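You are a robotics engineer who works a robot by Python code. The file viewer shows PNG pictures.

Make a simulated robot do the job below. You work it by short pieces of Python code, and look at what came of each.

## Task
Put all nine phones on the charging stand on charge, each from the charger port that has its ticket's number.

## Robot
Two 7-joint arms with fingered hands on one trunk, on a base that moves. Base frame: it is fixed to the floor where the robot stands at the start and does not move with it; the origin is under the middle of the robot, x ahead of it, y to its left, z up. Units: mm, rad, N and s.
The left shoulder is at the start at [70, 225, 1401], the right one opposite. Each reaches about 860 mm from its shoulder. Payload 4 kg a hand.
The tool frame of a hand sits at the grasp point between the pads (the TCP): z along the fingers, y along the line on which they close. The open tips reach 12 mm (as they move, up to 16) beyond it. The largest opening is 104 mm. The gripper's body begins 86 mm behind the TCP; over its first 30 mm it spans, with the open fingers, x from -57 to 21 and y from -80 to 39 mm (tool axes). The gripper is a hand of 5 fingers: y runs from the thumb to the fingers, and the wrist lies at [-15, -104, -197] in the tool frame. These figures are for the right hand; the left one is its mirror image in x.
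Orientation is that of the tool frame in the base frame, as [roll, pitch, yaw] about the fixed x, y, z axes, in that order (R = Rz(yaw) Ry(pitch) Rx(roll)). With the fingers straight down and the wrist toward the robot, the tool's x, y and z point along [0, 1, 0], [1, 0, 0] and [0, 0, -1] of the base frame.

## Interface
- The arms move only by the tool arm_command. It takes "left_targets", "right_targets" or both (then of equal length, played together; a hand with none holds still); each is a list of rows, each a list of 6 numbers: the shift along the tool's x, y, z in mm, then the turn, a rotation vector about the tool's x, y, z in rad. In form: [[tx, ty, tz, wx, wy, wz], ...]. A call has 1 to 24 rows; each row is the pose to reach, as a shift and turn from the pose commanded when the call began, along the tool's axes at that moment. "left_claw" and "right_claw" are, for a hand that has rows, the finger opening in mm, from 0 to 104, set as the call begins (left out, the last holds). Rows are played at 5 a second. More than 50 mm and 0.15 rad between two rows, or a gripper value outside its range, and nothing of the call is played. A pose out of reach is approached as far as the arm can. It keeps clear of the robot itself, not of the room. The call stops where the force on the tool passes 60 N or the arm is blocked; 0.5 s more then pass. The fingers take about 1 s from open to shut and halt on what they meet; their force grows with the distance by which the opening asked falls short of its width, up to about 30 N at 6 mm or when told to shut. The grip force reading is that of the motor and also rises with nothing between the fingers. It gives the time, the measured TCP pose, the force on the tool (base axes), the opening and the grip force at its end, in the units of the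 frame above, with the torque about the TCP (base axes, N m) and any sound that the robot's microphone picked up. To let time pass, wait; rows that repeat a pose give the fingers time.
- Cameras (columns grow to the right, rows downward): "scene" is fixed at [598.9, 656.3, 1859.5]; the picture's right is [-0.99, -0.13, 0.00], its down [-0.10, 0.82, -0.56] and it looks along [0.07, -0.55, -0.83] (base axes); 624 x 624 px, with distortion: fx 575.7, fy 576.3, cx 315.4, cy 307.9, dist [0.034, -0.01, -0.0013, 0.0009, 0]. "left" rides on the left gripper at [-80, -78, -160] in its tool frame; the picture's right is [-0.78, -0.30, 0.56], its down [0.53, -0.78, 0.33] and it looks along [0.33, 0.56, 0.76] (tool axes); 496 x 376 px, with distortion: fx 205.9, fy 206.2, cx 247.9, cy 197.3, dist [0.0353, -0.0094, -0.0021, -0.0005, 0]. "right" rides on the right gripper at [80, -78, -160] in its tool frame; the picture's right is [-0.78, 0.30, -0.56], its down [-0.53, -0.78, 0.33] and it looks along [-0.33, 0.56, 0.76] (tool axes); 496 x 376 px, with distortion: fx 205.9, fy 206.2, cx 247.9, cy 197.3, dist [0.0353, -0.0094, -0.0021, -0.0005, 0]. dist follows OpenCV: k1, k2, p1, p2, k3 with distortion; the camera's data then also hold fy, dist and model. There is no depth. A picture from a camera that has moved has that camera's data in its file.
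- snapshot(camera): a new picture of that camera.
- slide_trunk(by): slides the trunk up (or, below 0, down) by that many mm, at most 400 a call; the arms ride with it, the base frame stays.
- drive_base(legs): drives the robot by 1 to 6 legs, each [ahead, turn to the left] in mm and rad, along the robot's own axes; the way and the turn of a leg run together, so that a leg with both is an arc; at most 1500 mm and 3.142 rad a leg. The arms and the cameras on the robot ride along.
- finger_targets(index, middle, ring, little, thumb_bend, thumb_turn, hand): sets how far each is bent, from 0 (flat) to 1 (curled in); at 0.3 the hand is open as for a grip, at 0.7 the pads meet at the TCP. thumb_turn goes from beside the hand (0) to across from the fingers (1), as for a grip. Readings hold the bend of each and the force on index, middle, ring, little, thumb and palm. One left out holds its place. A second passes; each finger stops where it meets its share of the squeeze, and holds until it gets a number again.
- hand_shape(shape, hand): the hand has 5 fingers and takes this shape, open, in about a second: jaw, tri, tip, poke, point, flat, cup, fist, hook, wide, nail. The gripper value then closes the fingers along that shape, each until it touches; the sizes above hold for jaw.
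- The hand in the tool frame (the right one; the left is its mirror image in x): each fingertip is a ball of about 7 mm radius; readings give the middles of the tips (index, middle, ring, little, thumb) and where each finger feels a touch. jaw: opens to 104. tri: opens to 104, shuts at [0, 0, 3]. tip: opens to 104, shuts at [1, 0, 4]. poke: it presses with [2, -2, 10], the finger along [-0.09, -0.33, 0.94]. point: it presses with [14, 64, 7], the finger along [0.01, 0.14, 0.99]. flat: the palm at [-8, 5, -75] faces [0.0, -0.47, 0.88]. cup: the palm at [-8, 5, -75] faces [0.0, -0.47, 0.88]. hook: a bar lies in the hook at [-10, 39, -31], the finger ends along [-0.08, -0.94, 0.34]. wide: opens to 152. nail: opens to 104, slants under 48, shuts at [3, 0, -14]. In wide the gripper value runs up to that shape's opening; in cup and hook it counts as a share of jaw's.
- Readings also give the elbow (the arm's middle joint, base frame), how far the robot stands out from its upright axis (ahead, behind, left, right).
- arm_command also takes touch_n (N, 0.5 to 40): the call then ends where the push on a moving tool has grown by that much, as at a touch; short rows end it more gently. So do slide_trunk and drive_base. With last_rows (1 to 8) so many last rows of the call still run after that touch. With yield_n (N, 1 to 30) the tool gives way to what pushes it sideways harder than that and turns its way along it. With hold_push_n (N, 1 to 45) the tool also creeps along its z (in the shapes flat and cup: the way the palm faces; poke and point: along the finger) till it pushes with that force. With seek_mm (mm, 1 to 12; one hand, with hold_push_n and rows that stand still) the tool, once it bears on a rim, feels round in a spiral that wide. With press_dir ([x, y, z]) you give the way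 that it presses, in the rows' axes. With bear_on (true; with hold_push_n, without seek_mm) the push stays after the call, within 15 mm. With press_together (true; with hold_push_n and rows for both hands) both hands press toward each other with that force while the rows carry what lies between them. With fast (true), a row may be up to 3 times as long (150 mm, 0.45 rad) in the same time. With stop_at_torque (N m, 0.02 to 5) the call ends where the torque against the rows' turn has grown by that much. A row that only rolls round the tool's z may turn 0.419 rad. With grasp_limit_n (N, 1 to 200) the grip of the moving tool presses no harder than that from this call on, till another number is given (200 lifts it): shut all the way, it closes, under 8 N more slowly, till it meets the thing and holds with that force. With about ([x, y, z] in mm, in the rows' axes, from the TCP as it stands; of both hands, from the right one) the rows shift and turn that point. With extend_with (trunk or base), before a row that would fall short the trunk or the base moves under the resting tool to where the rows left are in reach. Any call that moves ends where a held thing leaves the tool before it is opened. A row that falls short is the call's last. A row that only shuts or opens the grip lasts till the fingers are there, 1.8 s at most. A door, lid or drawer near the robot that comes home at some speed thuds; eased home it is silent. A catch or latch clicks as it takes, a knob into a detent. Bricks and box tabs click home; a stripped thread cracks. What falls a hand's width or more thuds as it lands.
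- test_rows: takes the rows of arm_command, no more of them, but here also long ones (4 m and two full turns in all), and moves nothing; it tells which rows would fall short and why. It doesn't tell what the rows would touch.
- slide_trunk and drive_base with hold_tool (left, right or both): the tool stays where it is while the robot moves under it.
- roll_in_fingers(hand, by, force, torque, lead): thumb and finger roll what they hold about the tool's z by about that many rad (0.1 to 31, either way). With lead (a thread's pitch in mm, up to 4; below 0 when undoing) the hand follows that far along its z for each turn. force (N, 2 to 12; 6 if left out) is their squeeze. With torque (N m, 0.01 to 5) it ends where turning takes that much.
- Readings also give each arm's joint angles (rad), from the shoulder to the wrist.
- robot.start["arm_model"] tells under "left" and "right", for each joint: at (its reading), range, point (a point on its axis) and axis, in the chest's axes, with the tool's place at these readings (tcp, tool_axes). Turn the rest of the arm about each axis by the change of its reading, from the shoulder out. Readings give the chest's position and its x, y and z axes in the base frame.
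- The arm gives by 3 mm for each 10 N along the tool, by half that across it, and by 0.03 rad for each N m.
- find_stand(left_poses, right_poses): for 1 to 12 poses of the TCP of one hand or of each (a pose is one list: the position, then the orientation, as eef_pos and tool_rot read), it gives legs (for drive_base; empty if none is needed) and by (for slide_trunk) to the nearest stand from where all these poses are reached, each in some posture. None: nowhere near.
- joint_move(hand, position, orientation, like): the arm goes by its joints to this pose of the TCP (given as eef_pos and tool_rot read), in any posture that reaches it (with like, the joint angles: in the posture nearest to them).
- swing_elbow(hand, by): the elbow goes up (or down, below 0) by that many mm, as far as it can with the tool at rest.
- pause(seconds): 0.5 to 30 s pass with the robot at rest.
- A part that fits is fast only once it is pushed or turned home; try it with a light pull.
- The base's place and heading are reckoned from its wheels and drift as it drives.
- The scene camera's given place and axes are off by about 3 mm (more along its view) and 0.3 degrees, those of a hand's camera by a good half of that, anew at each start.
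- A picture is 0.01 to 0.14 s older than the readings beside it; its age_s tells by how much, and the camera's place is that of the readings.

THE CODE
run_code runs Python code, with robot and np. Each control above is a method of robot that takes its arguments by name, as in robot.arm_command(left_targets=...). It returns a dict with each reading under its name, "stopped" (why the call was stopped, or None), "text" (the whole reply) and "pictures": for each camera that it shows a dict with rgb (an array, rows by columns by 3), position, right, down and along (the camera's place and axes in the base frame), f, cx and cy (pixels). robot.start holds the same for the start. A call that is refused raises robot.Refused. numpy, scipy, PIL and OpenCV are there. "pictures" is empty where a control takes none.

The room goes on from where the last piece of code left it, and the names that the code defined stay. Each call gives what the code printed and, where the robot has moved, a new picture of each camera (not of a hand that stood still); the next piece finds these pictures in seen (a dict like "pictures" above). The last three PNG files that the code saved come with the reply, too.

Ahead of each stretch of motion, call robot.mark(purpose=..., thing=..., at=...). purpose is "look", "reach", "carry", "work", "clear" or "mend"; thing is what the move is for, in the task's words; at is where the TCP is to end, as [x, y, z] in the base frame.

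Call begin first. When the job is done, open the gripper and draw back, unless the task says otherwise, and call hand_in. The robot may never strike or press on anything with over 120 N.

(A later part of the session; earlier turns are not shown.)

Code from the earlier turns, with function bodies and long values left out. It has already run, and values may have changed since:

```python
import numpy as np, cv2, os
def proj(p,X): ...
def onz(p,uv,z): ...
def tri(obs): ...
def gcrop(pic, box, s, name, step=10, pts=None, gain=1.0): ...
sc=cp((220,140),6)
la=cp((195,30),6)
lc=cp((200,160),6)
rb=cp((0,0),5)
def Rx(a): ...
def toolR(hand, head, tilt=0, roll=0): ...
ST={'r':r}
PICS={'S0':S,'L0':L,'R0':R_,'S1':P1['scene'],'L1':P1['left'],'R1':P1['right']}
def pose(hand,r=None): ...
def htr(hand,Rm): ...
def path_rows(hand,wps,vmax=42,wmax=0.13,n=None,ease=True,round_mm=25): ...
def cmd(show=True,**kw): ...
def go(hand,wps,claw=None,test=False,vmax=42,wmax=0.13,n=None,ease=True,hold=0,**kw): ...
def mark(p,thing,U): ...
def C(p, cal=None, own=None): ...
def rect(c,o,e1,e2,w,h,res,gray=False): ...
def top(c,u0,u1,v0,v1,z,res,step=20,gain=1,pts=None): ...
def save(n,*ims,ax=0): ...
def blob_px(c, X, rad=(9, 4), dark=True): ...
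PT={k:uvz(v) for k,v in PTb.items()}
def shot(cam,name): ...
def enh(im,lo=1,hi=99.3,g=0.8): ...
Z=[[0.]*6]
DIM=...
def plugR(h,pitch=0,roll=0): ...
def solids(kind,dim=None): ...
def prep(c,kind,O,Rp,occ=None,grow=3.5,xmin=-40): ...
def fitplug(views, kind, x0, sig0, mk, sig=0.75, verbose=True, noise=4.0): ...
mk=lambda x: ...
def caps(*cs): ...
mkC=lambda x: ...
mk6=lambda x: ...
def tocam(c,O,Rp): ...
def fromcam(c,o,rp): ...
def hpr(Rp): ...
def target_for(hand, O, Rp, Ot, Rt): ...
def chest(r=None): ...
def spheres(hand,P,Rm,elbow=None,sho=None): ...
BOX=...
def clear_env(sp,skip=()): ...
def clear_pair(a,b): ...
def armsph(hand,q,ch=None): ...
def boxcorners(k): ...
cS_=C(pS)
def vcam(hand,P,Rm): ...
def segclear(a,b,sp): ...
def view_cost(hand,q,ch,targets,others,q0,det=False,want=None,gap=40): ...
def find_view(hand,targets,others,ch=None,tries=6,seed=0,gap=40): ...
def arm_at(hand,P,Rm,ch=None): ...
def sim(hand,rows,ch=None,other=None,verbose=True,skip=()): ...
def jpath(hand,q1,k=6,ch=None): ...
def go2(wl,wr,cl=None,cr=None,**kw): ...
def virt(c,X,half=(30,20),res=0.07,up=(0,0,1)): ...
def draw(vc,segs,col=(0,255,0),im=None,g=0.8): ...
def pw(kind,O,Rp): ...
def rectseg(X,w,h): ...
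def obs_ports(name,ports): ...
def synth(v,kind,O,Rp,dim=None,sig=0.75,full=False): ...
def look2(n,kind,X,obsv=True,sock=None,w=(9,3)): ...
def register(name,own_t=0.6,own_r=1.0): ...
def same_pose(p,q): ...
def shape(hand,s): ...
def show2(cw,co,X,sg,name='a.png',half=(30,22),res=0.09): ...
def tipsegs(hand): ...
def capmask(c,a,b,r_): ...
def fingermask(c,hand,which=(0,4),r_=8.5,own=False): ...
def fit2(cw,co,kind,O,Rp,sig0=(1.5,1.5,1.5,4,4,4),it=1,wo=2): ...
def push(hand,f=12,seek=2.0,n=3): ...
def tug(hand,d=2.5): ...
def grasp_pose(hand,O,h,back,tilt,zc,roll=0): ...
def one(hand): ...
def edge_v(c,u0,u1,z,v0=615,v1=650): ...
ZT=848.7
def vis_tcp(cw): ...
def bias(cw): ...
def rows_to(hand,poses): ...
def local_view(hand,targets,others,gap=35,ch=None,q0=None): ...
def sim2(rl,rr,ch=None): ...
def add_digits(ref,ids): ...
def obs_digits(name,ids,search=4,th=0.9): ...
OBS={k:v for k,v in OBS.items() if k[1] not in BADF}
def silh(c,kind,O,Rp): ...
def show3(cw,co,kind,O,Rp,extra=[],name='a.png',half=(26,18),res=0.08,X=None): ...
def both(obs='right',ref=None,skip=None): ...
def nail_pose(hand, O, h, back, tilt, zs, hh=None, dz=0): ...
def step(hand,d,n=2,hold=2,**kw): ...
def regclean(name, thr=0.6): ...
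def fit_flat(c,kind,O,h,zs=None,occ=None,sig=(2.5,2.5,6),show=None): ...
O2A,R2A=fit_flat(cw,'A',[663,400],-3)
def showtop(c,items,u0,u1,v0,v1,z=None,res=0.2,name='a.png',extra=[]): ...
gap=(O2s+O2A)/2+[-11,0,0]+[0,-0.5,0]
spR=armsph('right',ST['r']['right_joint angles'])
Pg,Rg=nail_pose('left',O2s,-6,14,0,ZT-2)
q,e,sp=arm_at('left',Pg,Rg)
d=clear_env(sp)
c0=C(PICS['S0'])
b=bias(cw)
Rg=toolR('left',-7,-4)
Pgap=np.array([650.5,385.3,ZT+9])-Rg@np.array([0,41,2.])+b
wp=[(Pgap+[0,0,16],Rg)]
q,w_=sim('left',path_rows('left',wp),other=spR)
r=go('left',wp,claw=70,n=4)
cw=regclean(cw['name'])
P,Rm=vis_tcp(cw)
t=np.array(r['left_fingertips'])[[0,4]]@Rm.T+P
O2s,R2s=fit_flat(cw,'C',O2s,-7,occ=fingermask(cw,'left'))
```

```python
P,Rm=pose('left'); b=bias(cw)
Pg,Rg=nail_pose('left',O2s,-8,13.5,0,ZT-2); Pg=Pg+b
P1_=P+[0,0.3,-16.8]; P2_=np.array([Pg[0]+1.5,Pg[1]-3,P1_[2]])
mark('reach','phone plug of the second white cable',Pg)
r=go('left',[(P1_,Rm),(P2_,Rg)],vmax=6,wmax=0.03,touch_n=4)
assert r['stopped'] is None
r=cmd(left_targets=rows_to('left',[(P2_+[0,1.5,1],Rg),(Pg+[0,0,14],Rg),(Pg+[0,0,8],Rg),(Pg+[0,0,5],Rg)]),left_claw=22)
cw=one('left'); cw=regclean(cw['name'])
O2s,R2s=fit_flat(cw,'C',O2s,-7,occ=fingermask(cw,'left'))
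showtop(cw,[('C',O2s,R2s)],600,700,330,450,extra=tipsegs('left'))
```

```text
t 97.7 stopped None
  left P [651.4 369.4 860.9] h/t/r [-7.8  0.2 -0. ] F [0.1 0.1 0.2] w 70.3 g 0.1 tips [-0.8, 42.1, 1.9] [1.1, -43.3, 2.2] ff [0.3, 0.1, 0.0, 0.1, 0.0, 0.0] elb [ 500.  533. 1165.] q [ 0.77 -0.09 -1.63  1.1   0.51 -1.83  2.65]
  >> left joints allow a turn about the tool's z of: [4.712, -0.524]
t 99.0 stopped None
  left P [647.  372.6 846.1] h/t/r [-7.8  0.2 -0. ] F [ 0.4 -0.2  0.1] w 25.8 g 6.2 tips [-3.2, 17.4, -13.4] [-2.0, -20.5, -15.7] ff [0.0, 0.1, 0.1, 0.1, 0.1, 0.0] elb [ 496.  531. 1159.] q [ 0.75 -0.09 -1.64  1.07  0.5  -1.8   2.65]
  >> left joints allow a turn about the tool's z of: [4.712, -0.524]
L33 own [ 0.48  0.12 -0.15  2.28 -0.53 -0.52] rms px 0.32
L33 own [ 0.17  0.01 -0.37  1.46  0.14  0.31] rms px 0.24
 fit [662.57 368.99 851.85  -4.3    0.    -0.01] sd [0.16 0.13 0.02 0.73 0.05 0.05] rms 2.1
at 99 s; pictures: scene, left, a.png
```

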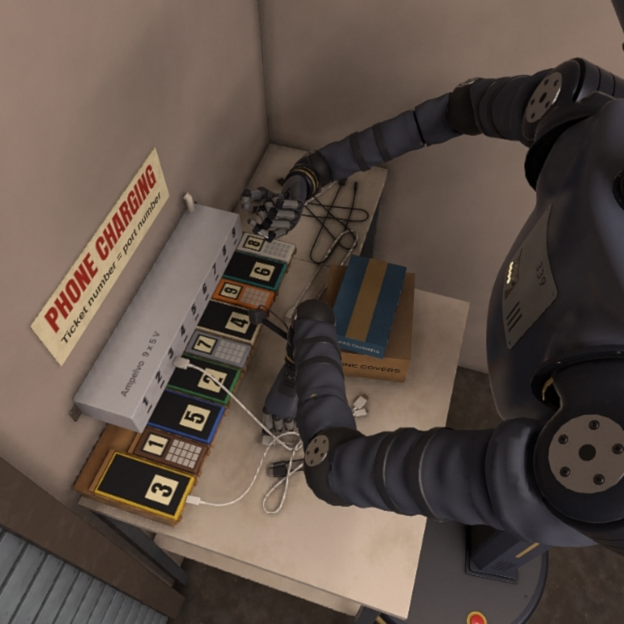

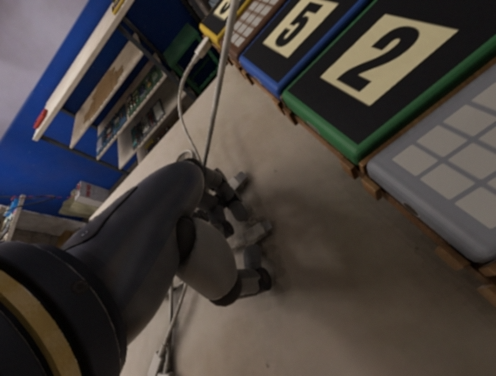

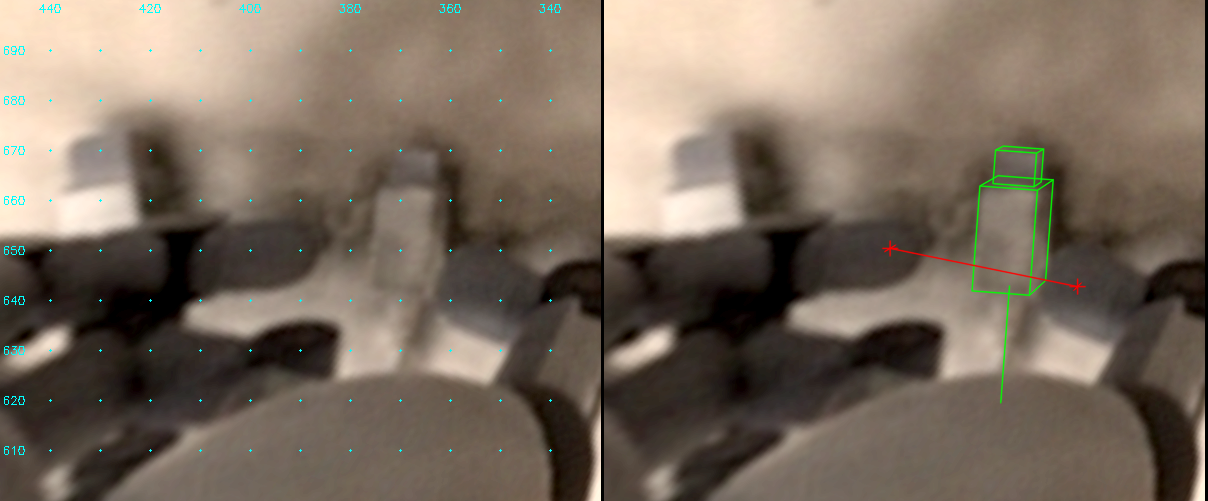

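```python
def tch(hand,r=None):
    r=r or ST['r']; t=r.get(hand+'_touch'); return None if t is None else {i:t[i] for i in range(5) if t[i] is not None}
def down_and_shut(hand,thing,shift=(0,0,0),limit=5):
    P,Rm=pose(hand); pdn=[float(a) for a in Rm.T@np.array([0,0,-1.])]
    row=[float(a) for a in Rm.T@np.array(shift,float)]+[0.,0.,0.]
    r=cmd(**{hand+'_targets':[row]*5},hold_push_n=3,press_dir=pdn,show=False)
    P,Rm=pose(hand); t=tch(hand); print(' down',P.round(1),'Fz',r.get(hand+'_mean force'),'ff',r[hand+'_finger forces'],'touch',t,'z',None if not t else [round((P+Rm@np.array(v))[2],1) for v in t.values()])
    return pdn
def shut(hand,thing,pdn,limit=5):
    mark('work','grip '+thing,pose(hand)[0])
    r=cmd(**{hand+'_targets':Z*5,hand+'_claw':0.},grasp_limit_n=limit,hold_push_n=3,press_dir=pdn,show=False)
    print(' shut',pose(hand)[0].round(1),'w',r[hand+'_width'],'ff',r[hand+'_finger forces'],'tips',r[hand+'_fingertips'][0],r[hand+'_fingertips'][4],'touch',tch(hand))
pdn=down_and_shut('left','',(0.5,-0.7,0))
```

```text
down [646.9 371.4 843. ] Fz [0.02, 0.04, 1.34] ff [2.8, 0.1, 0.0, 0.1, 0.1, 0.0] touch {0: [-5.8, 13.6, -7.2]} z [np.float64(850.2)]
at 100 s; pictures: scene, left
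```

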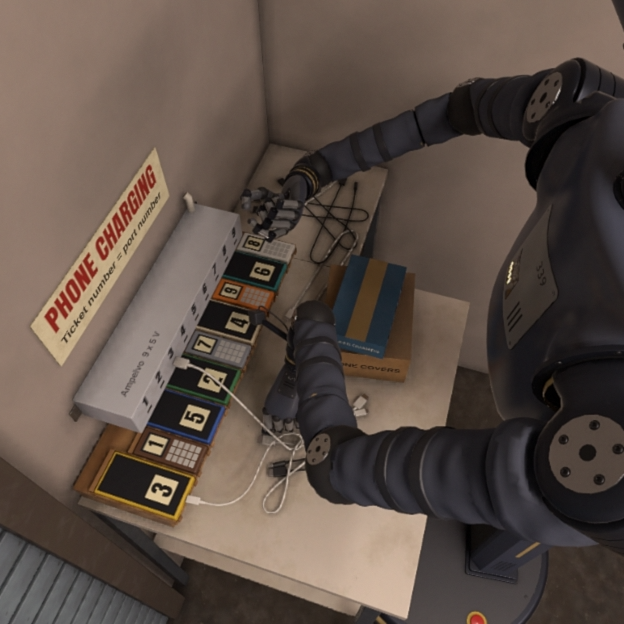

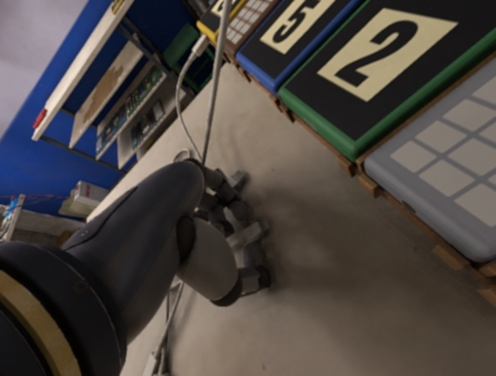

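```python
shut('left','the phone plug for phone 2',pdn)
cw=one('left'); cw=regclean(cw['name']); cg=cw
Og,Rg_=fit_flat(cw,'C',O2s,-7,occ=fingermask(cw,'left'))
INH=tocam(cw,Og,Rg_)
P,Rm=pose('left')
mark('carry','phone plug to phone 2',P+[25,0,45])
r=go('left',[(P+[0,0,10],Rm),(P+[25,0,45],toolR('left',-4,0))],vmax=14,grasp_limit_n=18); print(tch('left'))
cw=one('left'); cw=regclean(cw['name']); Oh,Rh=fromcam(cw,*INH); print(Oh,hpr(Rh))
show3(cg,None,'C',Og,Rg_,name='a.png'); show3(cw,None,'C',Oh,Rh,name='b.png')
```

```text
shut [648.3 370.7 842.4] w 7.9 ff [7.1, 0.0, 0.1, 0.1, 4.0, 0.0] tips [-2.9, 10.2, -14.3] [-3.0, -12.8, -15.5] touch {0: [-4.0, 7.8, -10.2], 4: [-2.1, -7.2, -12.6]}
L34 own [ 0.34  0.34  0.33  2.79 -1.64 -0.5 ] rms px 0.31
L34 own [ 0.19  0.24  0.24  2.37 -1.12 -0.11] rms px 0.27
 fit [663.76 368.6  851.85  -1.98   0.02  -0.  ] sd [0.11 0.15 0.02 0.95 0.05 0.05] rms 2.7
t 103.7 stopped None
  left P [672.3 370.4 886.5] h/t/r [-4.1 -0.1  0.1] F [-0.1 -0.  -0.1] w 5.7 g 18.2 tips [-3.0, 8.4, -13.2] [-3.0, -12.8, -15.5] ff [15.5, 0.0, 0.1, 0.0, 15.5, 0.0] elb [ 511.  530. 1176.] q [ 0.8  -0.1  -1.55  1.08  0.53 -1.89  2.63]
  >> left joints allow a turn about the tool's z of: [4.712, -0.524]
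{0: [-0.3, 4.4, -9.2], 4: [0.5, -7.8, -8.8]}
L35 own [-0.59  0.33 -0.25  0.46  1.15  0.63] rms px 0.24
[688.01 368.78 895.65] [ 1.98 -0.05 -0.18]
at 104 s; pictures: scene, left, a.png, b.png
```

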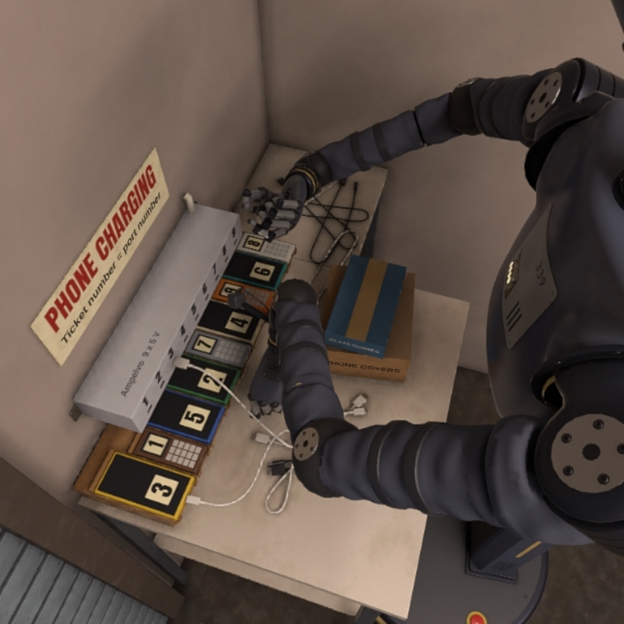

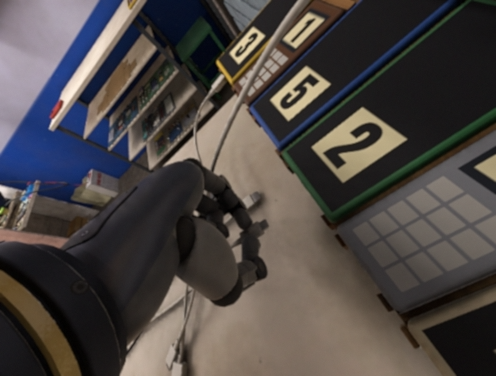

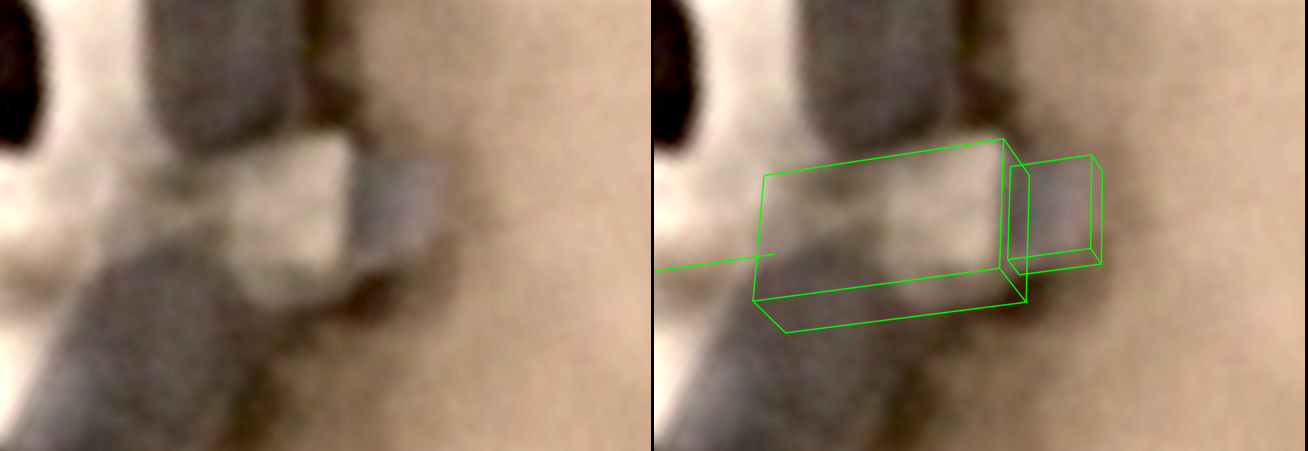

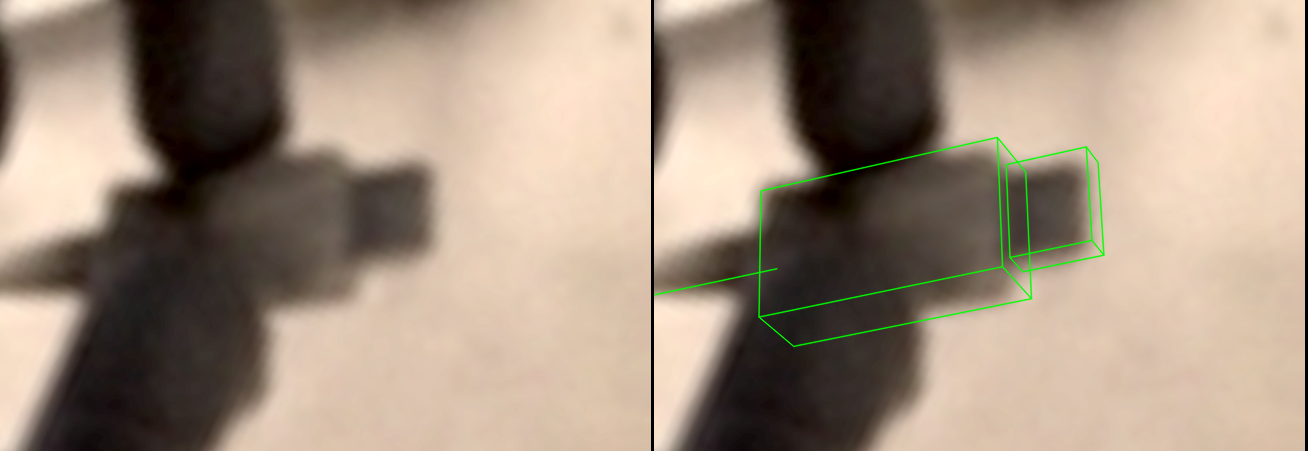

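```python
SIMPLE=[False]
def solids(kind,dim=None):
    d=dim or DIM[kind]; (l,w,h),(ml,mw,mh)=d['body'],d['metal']
    def prism(x0,x1,a,b,rnd,a0=None,ch=0):
        if rnd:
            t=(np.arange(12)+.5)*np.pi/6; cs=np.c_[a*np.cos(t),b*np.sin(t)]*1.02; labs=['s']*12
        else:
            cs=np.array([(a,-b+ch),(a,b-ch),(a-ch,b),(-a+ch,b),(-a,b-ch),(-a,-b+ch),(-a+ch,-b),(a-ch,-b)]); labs=['s0','s1','s1','s1','s2','s2','s3','s0']
        n=len(cs); A=np.c_[np.full(n,x0),cs*(1 if a0 is None else a0/a)]; B=np.c_[np.full(n,x1),cs]
        F=[(np.array([A[i],A[(i+1)%n],B[(i+1)%n],B[i]]),labs[i]) for i in range(n)]+[(B,'f'),(A[::-1],'r')]
        if SIMPLE[0]: F=[(V,'s') for V,_ in F]
        return F
    return [('c',prism(-l-9,-l,2.5,2.5,True,2.0)),('b',prism(-l,0,w/2,h/2,kind=='B',ch=0.9)),('m',prism(0,ml,mw/2,mh/2,kind=='B',ch=0.7 if kind=='C' else 0.4))]
def silh(c,kind,O,Rp):
    segs=[]
    for nm,F in solids(kind)[1:]:
        cam=Rp.T@(c['position']-O); E={}
        for V,lab in F:
            if np.cross(V[1]-V[0],V[2]-V[1])@(cam-V[0])<=0: continue
            for i in range(len(V)):
                k=tuple(sorted([tuple(V[i].round(3)),tuple(V[(i+1)%len(V)].round(3))])); E[k]=E.get(k,0)+1
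        segs+=[(Rp@np.array(k[0])+O,Rp@np.array(k[1])+O) for k,n_ in E.items() if n_==1]
    segs.append((O-Rp[:,0]*DIM[kind]['body'][0],O-Rp[:,0]*45))
    return segs
def nailmask(c,hand,r_=7.5):
    P,Rm=pose(hand); t=np.array(ST['r'][hand+'_fingertips']); m=False
    for i,s in((0,1),(4,-1)): m=m|capmask(c,P+Rm@(t[i]+[0,0,0]),P+Rm@(t[i]+[0,s*22,-5]),r_)
    return m
def fit_held(cw,kind,O,Rp,sig=(1.5,1.5,0.1,4,0.5,0.5),simple=True,occ=None):
    SIMPLE[0]=simple; x=np.r_[O,hpr(Rp)]
    try:
        for it in range(2):
            vs=[prep(cw,kind,x[:3],plugR(*x[3:]),nailmask(cw,cw['cam'])|(False if occ is None else occ),grow=3)]; vs[0]['ao']=False
            x=fitplug(vs,kind,x,sig,mk6,verbose=it==1)
    finally: SIMPLE[0]=False
    return x[:3],plugR(*x[3:])
Oh,Rh=fit_held(cw,'C',Oh,Rh); show3(cw,None,'C',Oh,Rh,name='a.png'); INH=tocam(cw,Oh,Rh)
SOCK={t:np.array([736.9,PT['t%d'%t][1],PT['t3'][2]-6.8]) for t in range(1,10)}
T=target_for('left',Oh,Rh,SOCK[2]-[6.8+4,0,0],np.eye(3)); print(htr('left',T[1]))
spR=armsph('right',ST['r']['right_joint angles']); q,w_=sim('left',path_rows('left',[T,(T[0]+[12,0,0],T[1])],n=5),other=spR); assert w_['charger'][0]>4 and w_['other'][0]>15
mark('carry','phone plug to phone 2',T[0])
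r=go('left',[T],vmax=16); print(tch('left'))
cw=one('left'); cw=regclean(cw['name']); Oh,Rh=fromcam(cw,*INH); print(Oh,hpr(Rh))
Oh,Rh=fit_held(cw,'C',Oh,Rh); show3(cw,None,'C',Oh,Rh,rectseg(SOCK[2],9,3),name='b.png')
```

```text
fit [686.97 368.72 895.64  -2.92   2.56  -0.81] sd [0.06 0.07 0.1  0.24 0.33 0.5 ] rms 5.0
[-1.17 -2.69  0.85]
left 5 rows; q [ 0.89 -0.24 -1.5   0.74  0.57 -1.81  2.48] {'table': (44.9, 0), 'stand': (-0.5, 4), 'charger': (4.7, 4), 'other': (41.4, 4), 'ikerr': (-0.1, 2)}
t 105.1 stopped None
  left P [711.3 373.1 897.7] h/t/r [-1.1 -2.6  0.7] F [-0.7 -0.5  0.6] w 5.7 g 18.4 tips [-3.0, 8.4, -13.2] [-3.0, -12.8, -15.5] ff [15.5, 0.1, 0.0, 0.0, 15.5, 0.1] elb [ 525.  500. 1195.] q [ 0.87 -0.2  -1.49  0.83  0.56 -1.84  2.51]
  >> left joints allow a turn about the tool's z of: [2.618, -0.175]
{0: [0.0, 4.5, -9.0], 4: [-0.1, -7.8, -8.5]}
L36 own [ 0.38  0.07 -0.33  1.79 -0.14 -0.3 ] rms px 0.26
L36 own [ 0.12 -0.06 -0.77  0.78  0.45  0.64] rms px 0.18
[726.9  371.93 906.4 ] [ 0.01 -0.04 -0.09]
 fit [726.75 371.82 906.53  -0.11   1.    -1.28] sd [0.07 0.07 0.11 0.28 0.35 0.75] rms 13.8
at 105 s; pictures: scene, left, a.png, b.png
```

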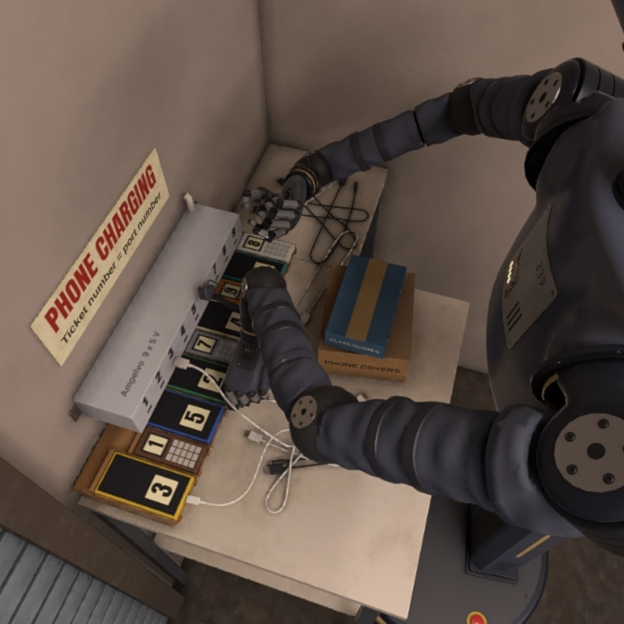

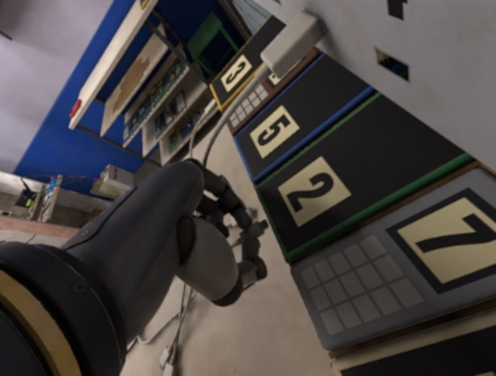

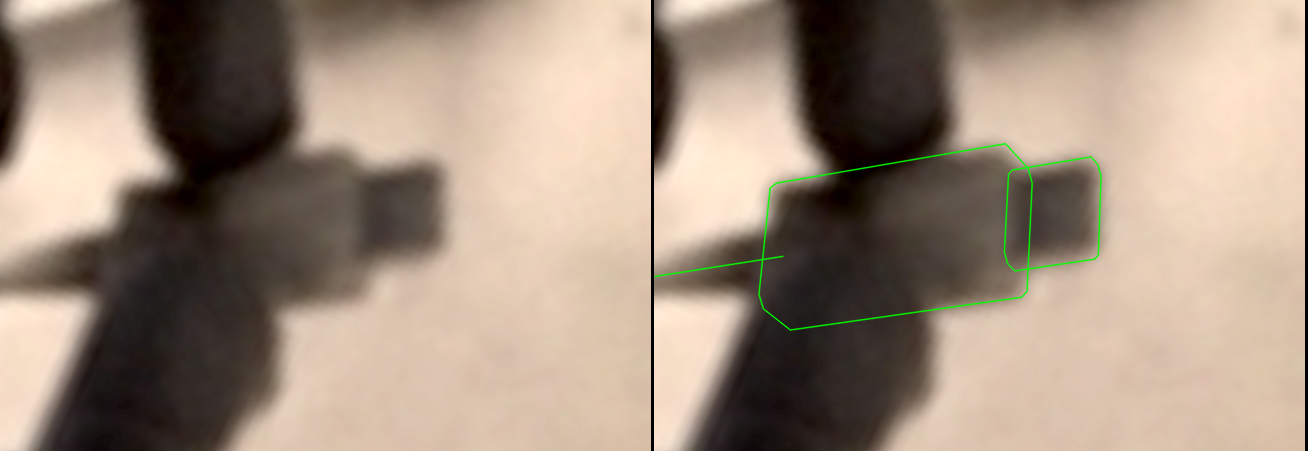

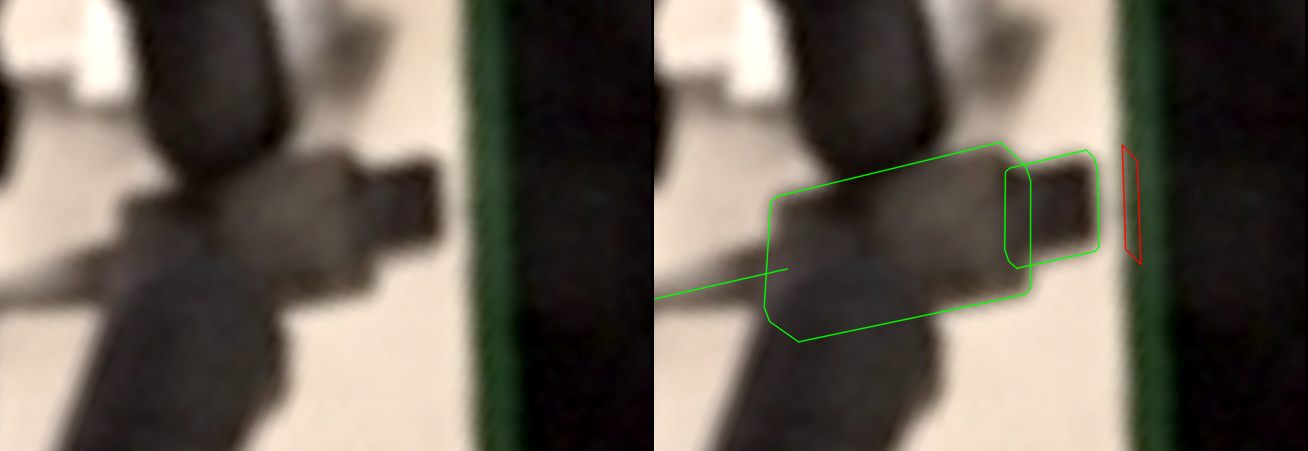

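```python
Rh=plugR(0.8,-1.2,0); Oh=np.array([726.8,371.8,906.5]); INH=tocam(cw,Oh,Rh); print(SOCK[2])
T=target_for('left',Oh,Rh,SOCK[2]-[6.8+0.7,0,0],np.eye(3))
mark('work','phone plug into phone 2',T[0]+[8,0,0])
r=go('left',[T],n=2,ease=False)
r=push('left',12,2.0)
cw=one('left'); cw=regclean(cw['name']); Oh,Rh=fromcam(cw,*INH); print(Oh,hpr(Rh))
show3(cw,None,'C',Oh,Rh,rectseg(SOCK[2],9,3),name='b.png')
```

```text
[736.9  370.79 906.46]
t 105.8 stopped None
  left P [713.7 372.5 899. ] h/t/r [-1.9 -1.9  1. ] F [ 0.3 -0.3 -0.9] w 5.7 g 18.2 tips [-3.0, 8.4, -13.2] [-3.0, -12.8, -15.5] ff [15.3, 0.0, 0.1, 0.0, 15.1, 0.0] elb [ 525.  498. 1198.] q [ 0.87 -0.2  -1.5   0.83  0.55 -1.84  2.52]
  >> left joints allow a turn about the tool's z of: [4.014, -0.175]
t 111.7 stopped stopped in row 3 (left hand): it sank and bears again, or is held from two sides; the commanded pose is now the measured one
  left P [729.7 373.9 900.9] h/t/r [-3.   6.5  1.2] F [-4.  -0.3  0.7] w 5.2 g 17.7 tips [-3.0, 8.4, -13.2] [-0.5, -11.9, -14.6] ff [17.4, 0.1, 0.1, 0.1, 16.6, 0.1] elb [ 523.  514. 1188.] q [ 0.86 -0.17 -1.53  0.92  0.46 -1.8   2.61]
  >> left joints allow a turn about the tool's z of: [4.363, -0.175] | the left tool went since the first touch: [12.9, -2.3, 2.4] | heard: snap | stopped in row 3 (left hand): it sank and bears again, or is held from two sides; the commanded pose is now the measured one
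  moved [16.   1.4  1.9] mean F [-7.1  0.6  0. ] [[-1.0, 5.7, -7.8], None, None, None, [3.7, -7.8, -9.5]]
L37 own [0.45 1.28 0.25 0.97 0.57 0.39] rms px 1.30
L37 own [-0.    1.17 -0.02  0.25  1.62  2.15] rms px 0.24
L37 own [0.1  1.15 0.04 0.3  1.34 2.  ] rms px 0.18
[743.09 371.26 910.73] [-1.23  8.07  0.2 ]
at 112 s; pictures: scene, left, b.png
```

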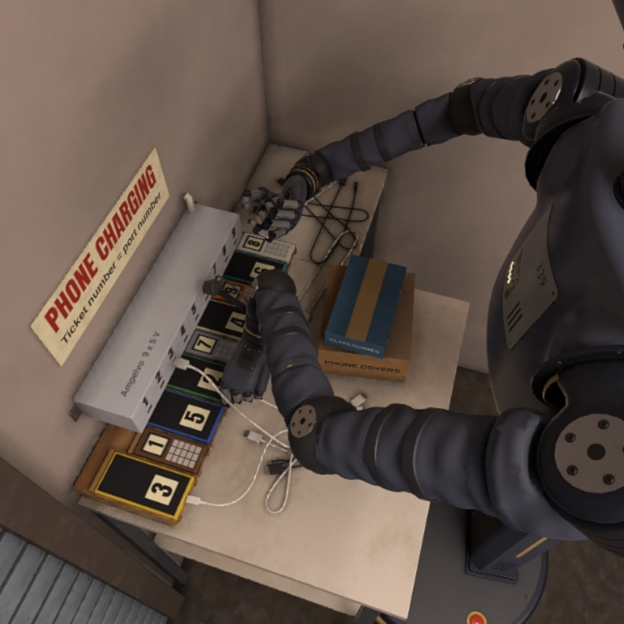

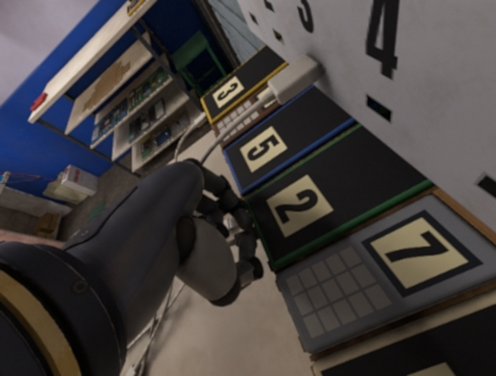

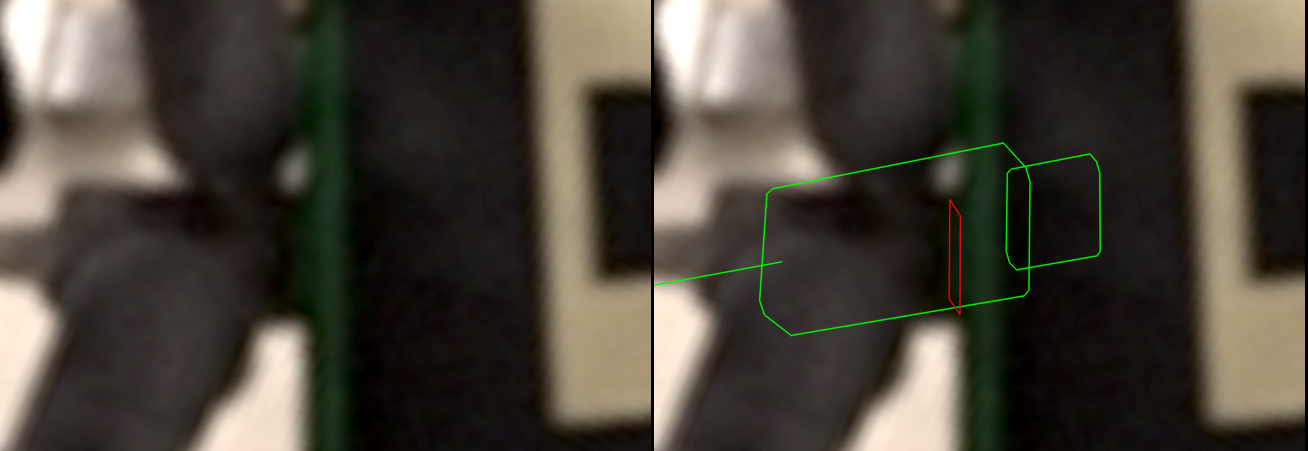

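```python
mark('work','light pull on the plug in phone 2',pose('left')[0]-[5,0,0])
r,F,heard=step('left',[-5.5,0,0],n=4)
if F[0]<1.2: r,F,heard=step('left',[-1.6,0,0],n=2)
```

```text
P [727.1 373.6 900.7] F [ 1.9 -0.5  0.3] w 4.0 ff 16.6 touch [-0.6, 4.9, -8.6] [0.8, -6.9, -8.3] [] None
at 113 s; pictures: scene
```

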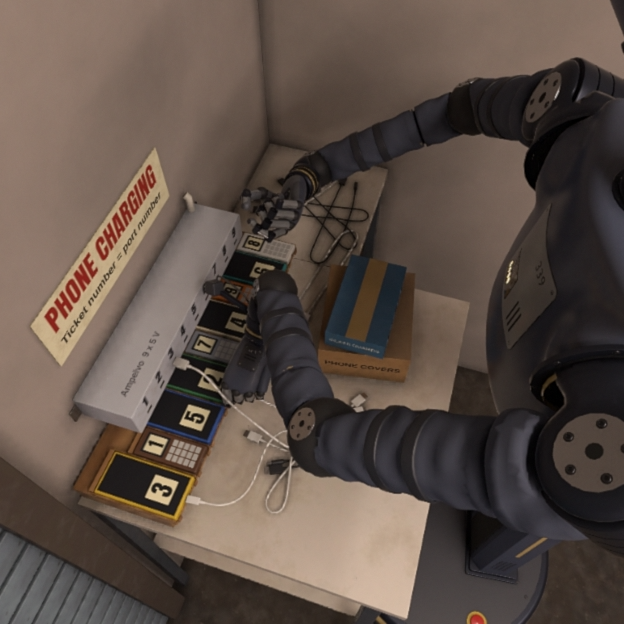

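```python
def release(hand,thing,fwd=1.0,claw=26):
    P,Rm=pose(hand); mark('clear',thing,P)
    cmd(**{hand+'_targets':path_rows(hand,[(P+[fwd,0,0],Rm)],n=1),hand+'_claw':float(claw)},show=False)
P,Rm=pose('left')
wl=[(P+[-8,0,12],Rm),(P+[-40,-3,40],toolR('left',-8,5)),(np.array([600,375,965.]),toolR('left',-50,0)),(np.array([530,340,925.]),toolR('left',-118,0))]
rl=path_rows('left',wl,vmax=32); q,w_=sim('left',rl,other=spR); assert min(w_['blue'][0],w_['brown'][0])>10
print(robot.test_rows(left_targets=rl)['text'].split('\n')[0])
release('left','plug in phone 2',0.3,24)
mark('reach','phone plug of the third white cable',wl[-1][0])
r=go('left',wl,vmax=32)
cw=one('left'); cw=regclean(cw['name']); ps_=shot('scene','S8')
save('b.png',top(C(ps_),360,760,260,620,852,0.55),top(cw,360,760,260,620,852,0.55),ax=1)
gcrop(cw,(0,0,496,376),2.8,'a.png',step=20,gain=1.3)
```

```text
left 19 rows; q [ 1.16  0.26 -2.27  2.07  0.07 -1.22  1.79] {'stand': (11.7, 0), 'ikerr': (-0.1, 18)}
every row is in reach
t 118.1 stopped None
  left P [529.4 339.5 925.7] h/t/r [-117.8    0.1   -0.4] F [ 0.  -0.2 -0.7] w 24.2 g 0.2 tips [-1.8, 19.6, -13.9] [-2.3, -20.3, -15.3] ff [0.0, 0.0, 0.0, 0.1, 0.0, 0.0] elb [ 543.  665. 1252.] q [ 1.13  0.28 -2.23  2.08  0.08 -1.22  1.74]
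  >> left joints allow a turn about the tool's z of: [3.316, -1.571]
L38 own [ 0.02  0.38 -0.4  -0.03  0.45 -2.3 ] rms px 0.24
L38 own [-0.12  0.28 -0.    0.25  0.67 -2.2 ] rms px 0.13
at 118 s; pictures: scene, left, b.png, a.png
```

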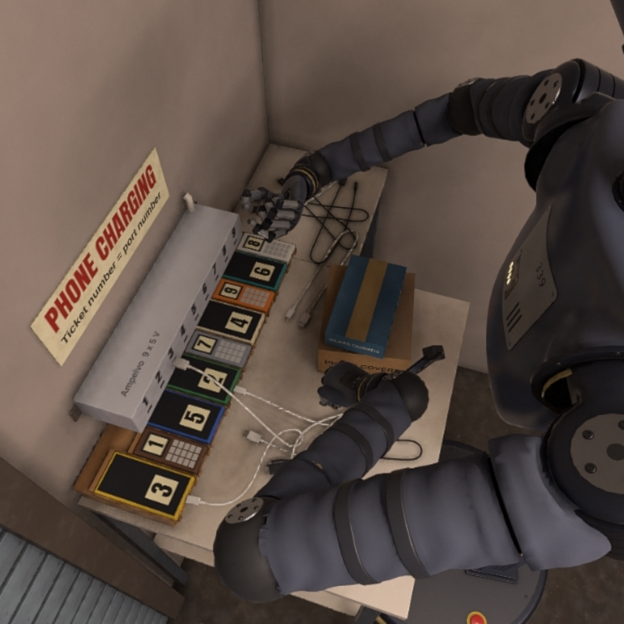

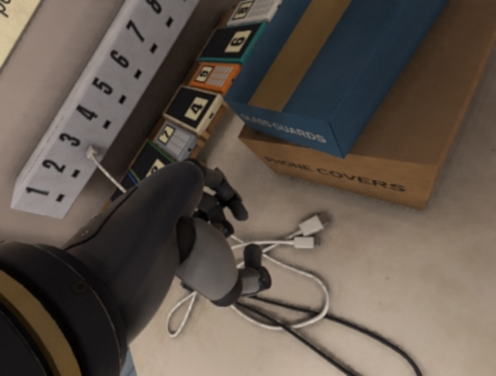

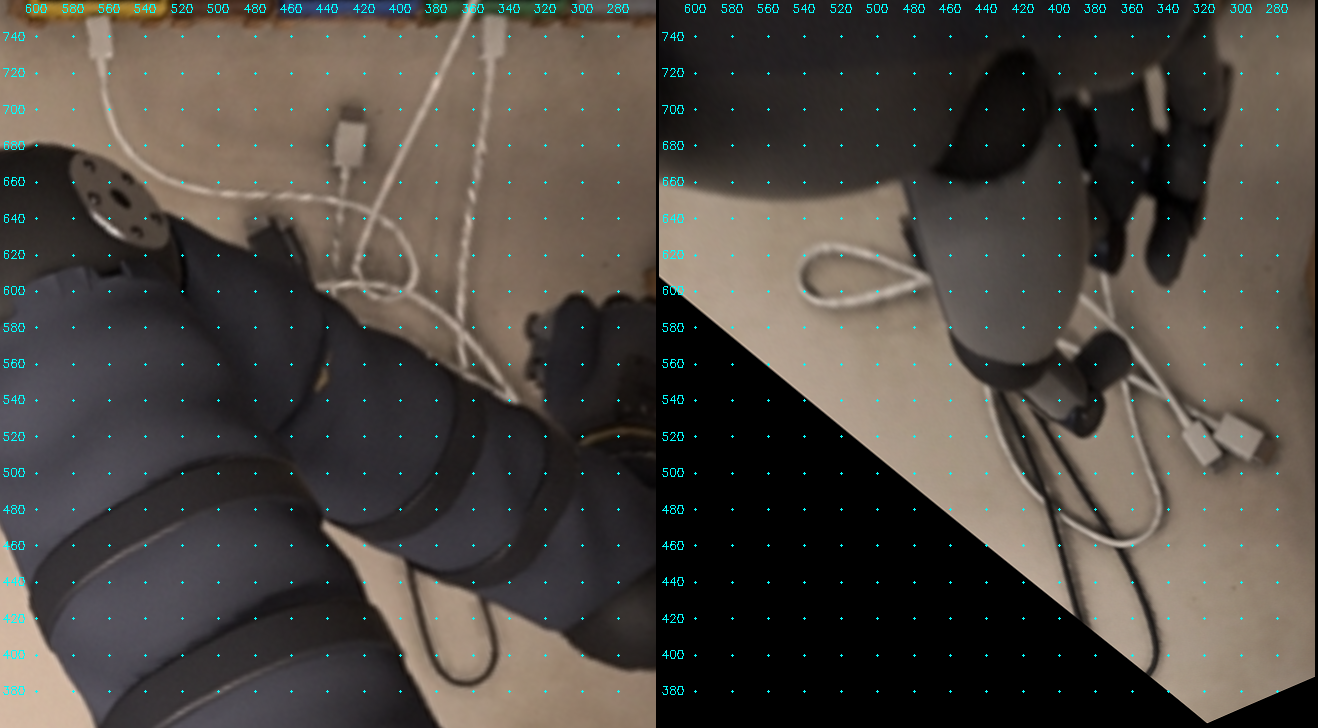

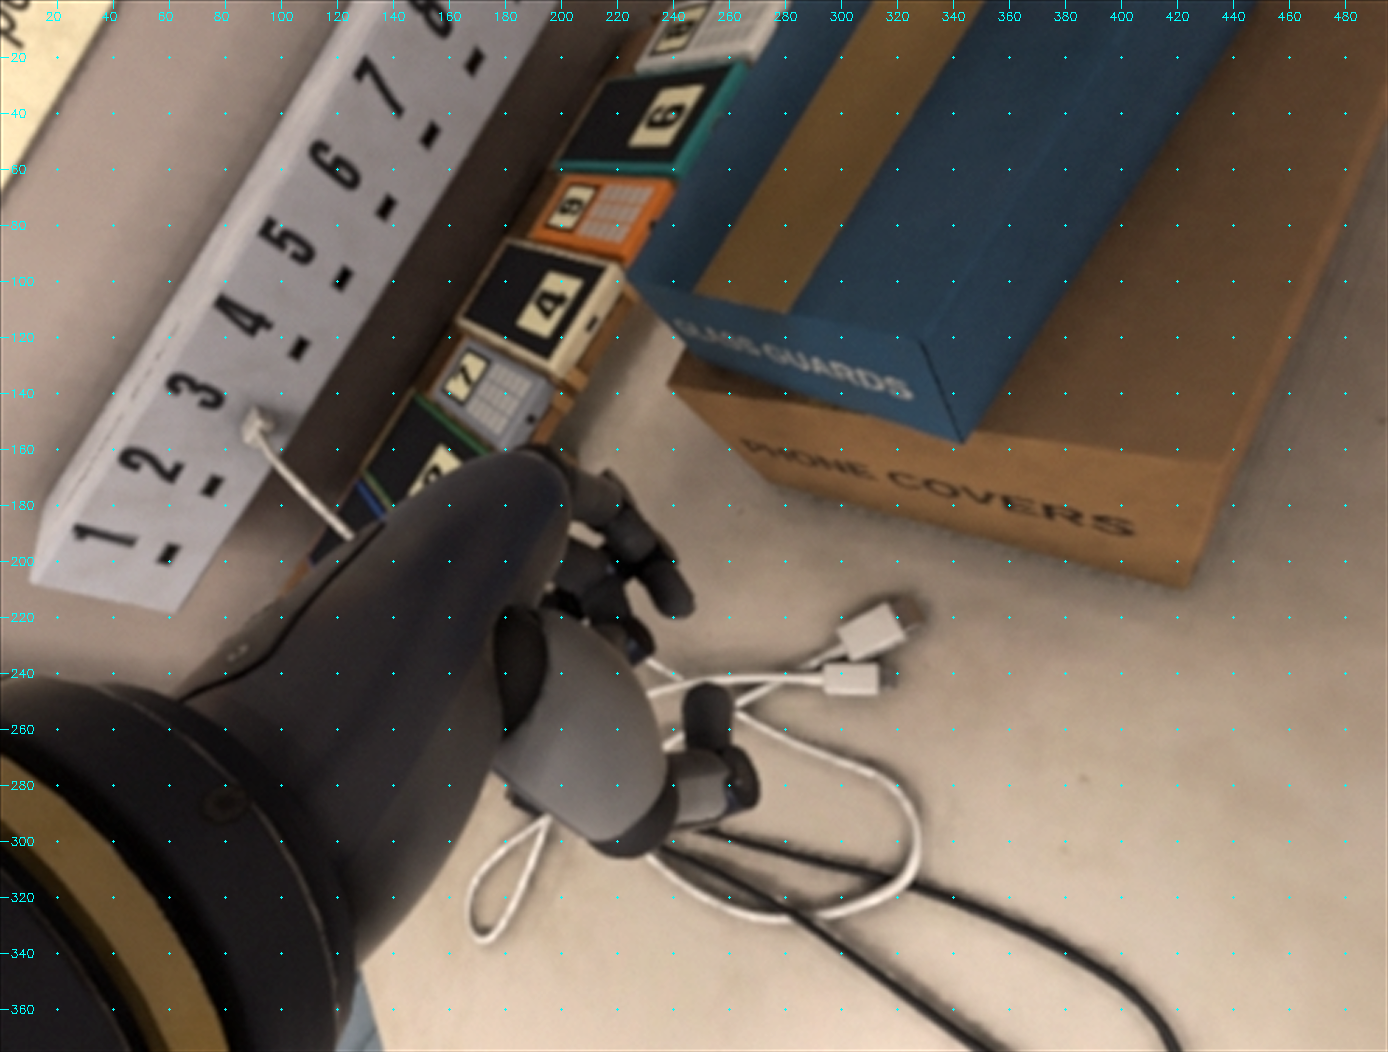

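```python
O3s,R3s=fit_flat(cw,'C',[507,314.5],-143); O3A,R3A=fit_flat(cw,'A',[514.5,291],-116)
showtop(cw,[('C',O3s,R3s),('A',O3A,R3A)],470,590,255,375)
obs_ports('L38',(1,2,4,5,6,7,8))
for t in (7,4,9):
    o=blob_px(cw,SOCK[t],(4.5,1.8) if t==4 else (2.5,2.5)); print(t,(o[1]-SOCK[t]).round(2),int(o[2]))
save('b.png',enh(rect(cw,[737,240,906],[0,-1,0],[0,0,-1],220,30,0.18)))
```

```text
fit [ 507.49  315.36  851.85 -143.72   -0.03    0.  ] sd [0.06 0.04 0.02 0.14 0.05 0.05] rms 8.1
 fit [ 513.51  292.1   852.71 -119.86   -0.02    0.01] sd [0.05 0.05 0.02 0.19 0.05 0.05] rms 7.9
L38 1 [ 0.   -0.01 -0.3 ] 113
L38 2 [ 0.   -0.05 -0.22] 108
L38 4 [ 0.   -0.18 -0.2 ] 102
L38 5 [ 0.   -0.09 -0.2 ] 104
L38 6 [ 0.   -0.06 -0.11] 100
L38 7 [ 0.   -0.09 -0.17] 94
L38 8 [ 0.   -0.05 -0.15] 90
7 [ 0.   -0.48 -0.68] 50
4 [ 0.   -0.26 -0.14] 64
9 [ 0.   -0.42 -0.51] 21
at 118 s; pictures: a.png, b.png
```

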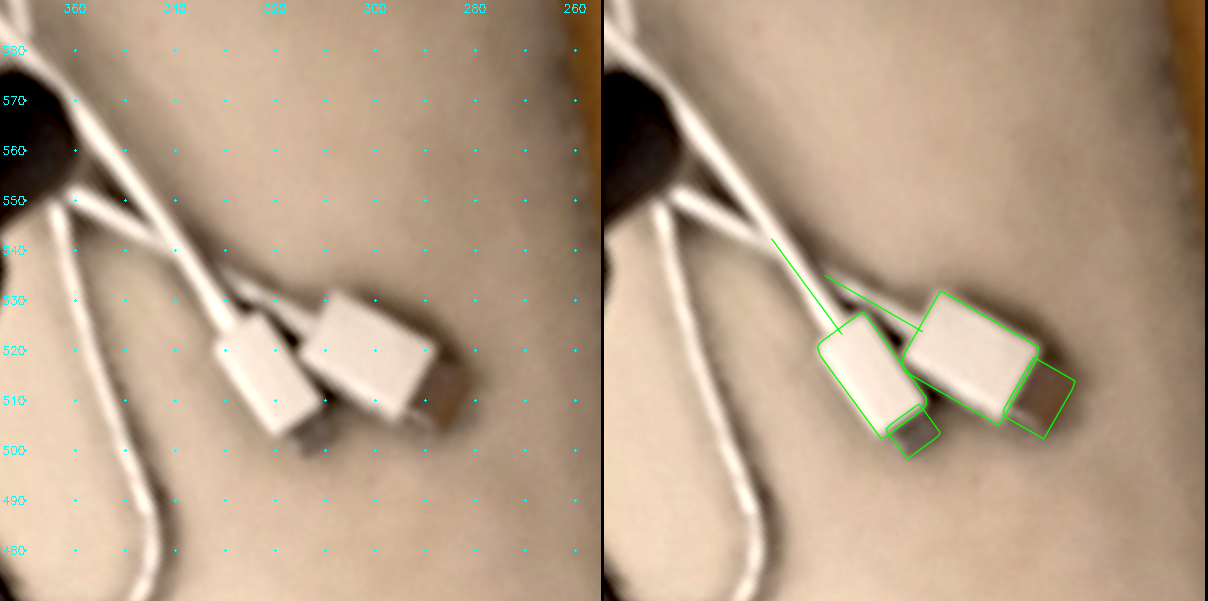

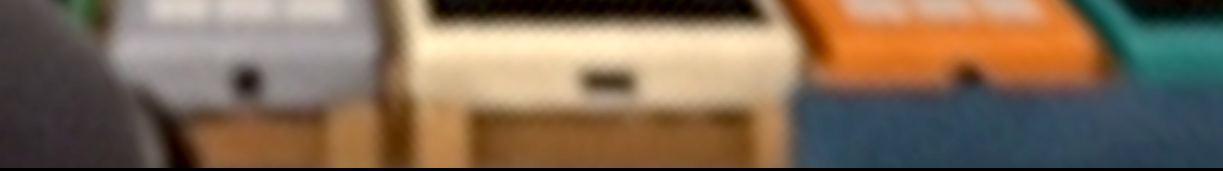

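```python
b=bias(cw); print(b)
def finger_pose(hand,X,h,which=0,roll=0,tilt=0):
    Rg=toolR(hand,h,tilt,roll); return np.array(X,float)-Rg@np.array([0,42.3 if which==0 else -43,1.9]),Rg
Rt=toolR('left',-128,0,-8); print((Rt@[0,42,2]),(Rt@[0,-43,2]))
zf=ZT+1.2+7.2+1.3
wp=[finger_pose('left',np.array([502.5,298.5,zf+25])+b,-128,0,-8),finger_pose('left',np.array([502.5,298.5,zf+6])+b,-128,0,-8)]
wp2=[finger_pose('left',np.array([502.5,298.5,zf])+b,-128,0,-8),finger_pose('left',np.array([514,299.5,zf])+b,-128,0,-8),finger_pose('left',np.array([541,308,zf])+b,-130,0,-8)]
rl=path_rows('left',wp+wp2,vmax=20); q,w_=sim('left',rl,other=spR); t=robot.test_rows(left_targets=rl)['text'].split('\n')[0]; print(t)
assert 'every row' in t and min(w_['blue'][0],w_['brown'][0])>10
mark('reach','phone plug of the third white cable',wp2[-1][0])
r=go('left',wp,claw=70,vmax=20)
r=go('left',wp2,vmax=5,wmax=0.03,touch_n=4)
cw=one('left'); cw=regclean(cw['name'])
showtop(cw,[('C',O3s,R3s)],470,590,255,375,extra=tipsegs('left'))
```

```text
[-1.34 -1.05 -0.61]
[ 32.56 -25.43  -7.83] [-33.77  26.39   4.  ]
left 9 rows; q [ 1.12  0.19 -2.32  1.89  0.17 -0.98  1.6 ] {'table': (19.8, 7), 'blue': (28.3, 4), 'brown': (31.6, 5), 'ikerr': (-0.1, 8)}
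every row is in reach
t 120.0 stopped None
  left P [468.3 322.  871.5] h/t/r [-127.9    0.1   -7.8] F [ 0.1 -0.7  0.2] w 70.7 g 0.0 tips [0.6, 41.7, 2.4] [0.6, -43.6, 2.8] ff [0.0, 0.1, 0.0, 0.0, 0.0, 0.0] elb [ 516.  651. 1203.] q [ 0.95  0.24 -2.21  1.96  0.1  -1.14  1.52]
  >> left joints allow a turn about the tool's z of: [1.047, -1.92]
t 121.2 stopped stopped in row 4 (left hand): the force on the tool changed by as much as was asked; the commanded pose now lies on the row's line, as far along as the tool got
  left P [470.  323.9 866.6] h/t/r [-128.4    0.1   -7.8] F [0.1 0.6 0.3] w 70.2 g 0.2 tips [-0.1, 41.8, 1.8] [0.6, -43.6, 2.8] ff [0.0, 0.0, 0.0, 0.0, 0.0, 0.0] elb [ 511.  653. 1200.] q [ 0.94  0.25 -2.21  1.94  0.1  -1.12  1.51]
  >> left joints allow a turn about the tool's z of: [1.047, -1.92] | stopped in row 4 (left hand): the force on the tool changed by as much as was asked; the commanded pose now lies on the row's line, as far along as the tool got
L39 own [ 0.01  0.5  -0.26 -0.09 -0.05 -0.9 ] rms px 0.26
L39 own [-0.26  0.38  0.12 -0.03 -0.07 -1.13] rms px 0.14
at 121 s; pictures: scene, left, a.png
```

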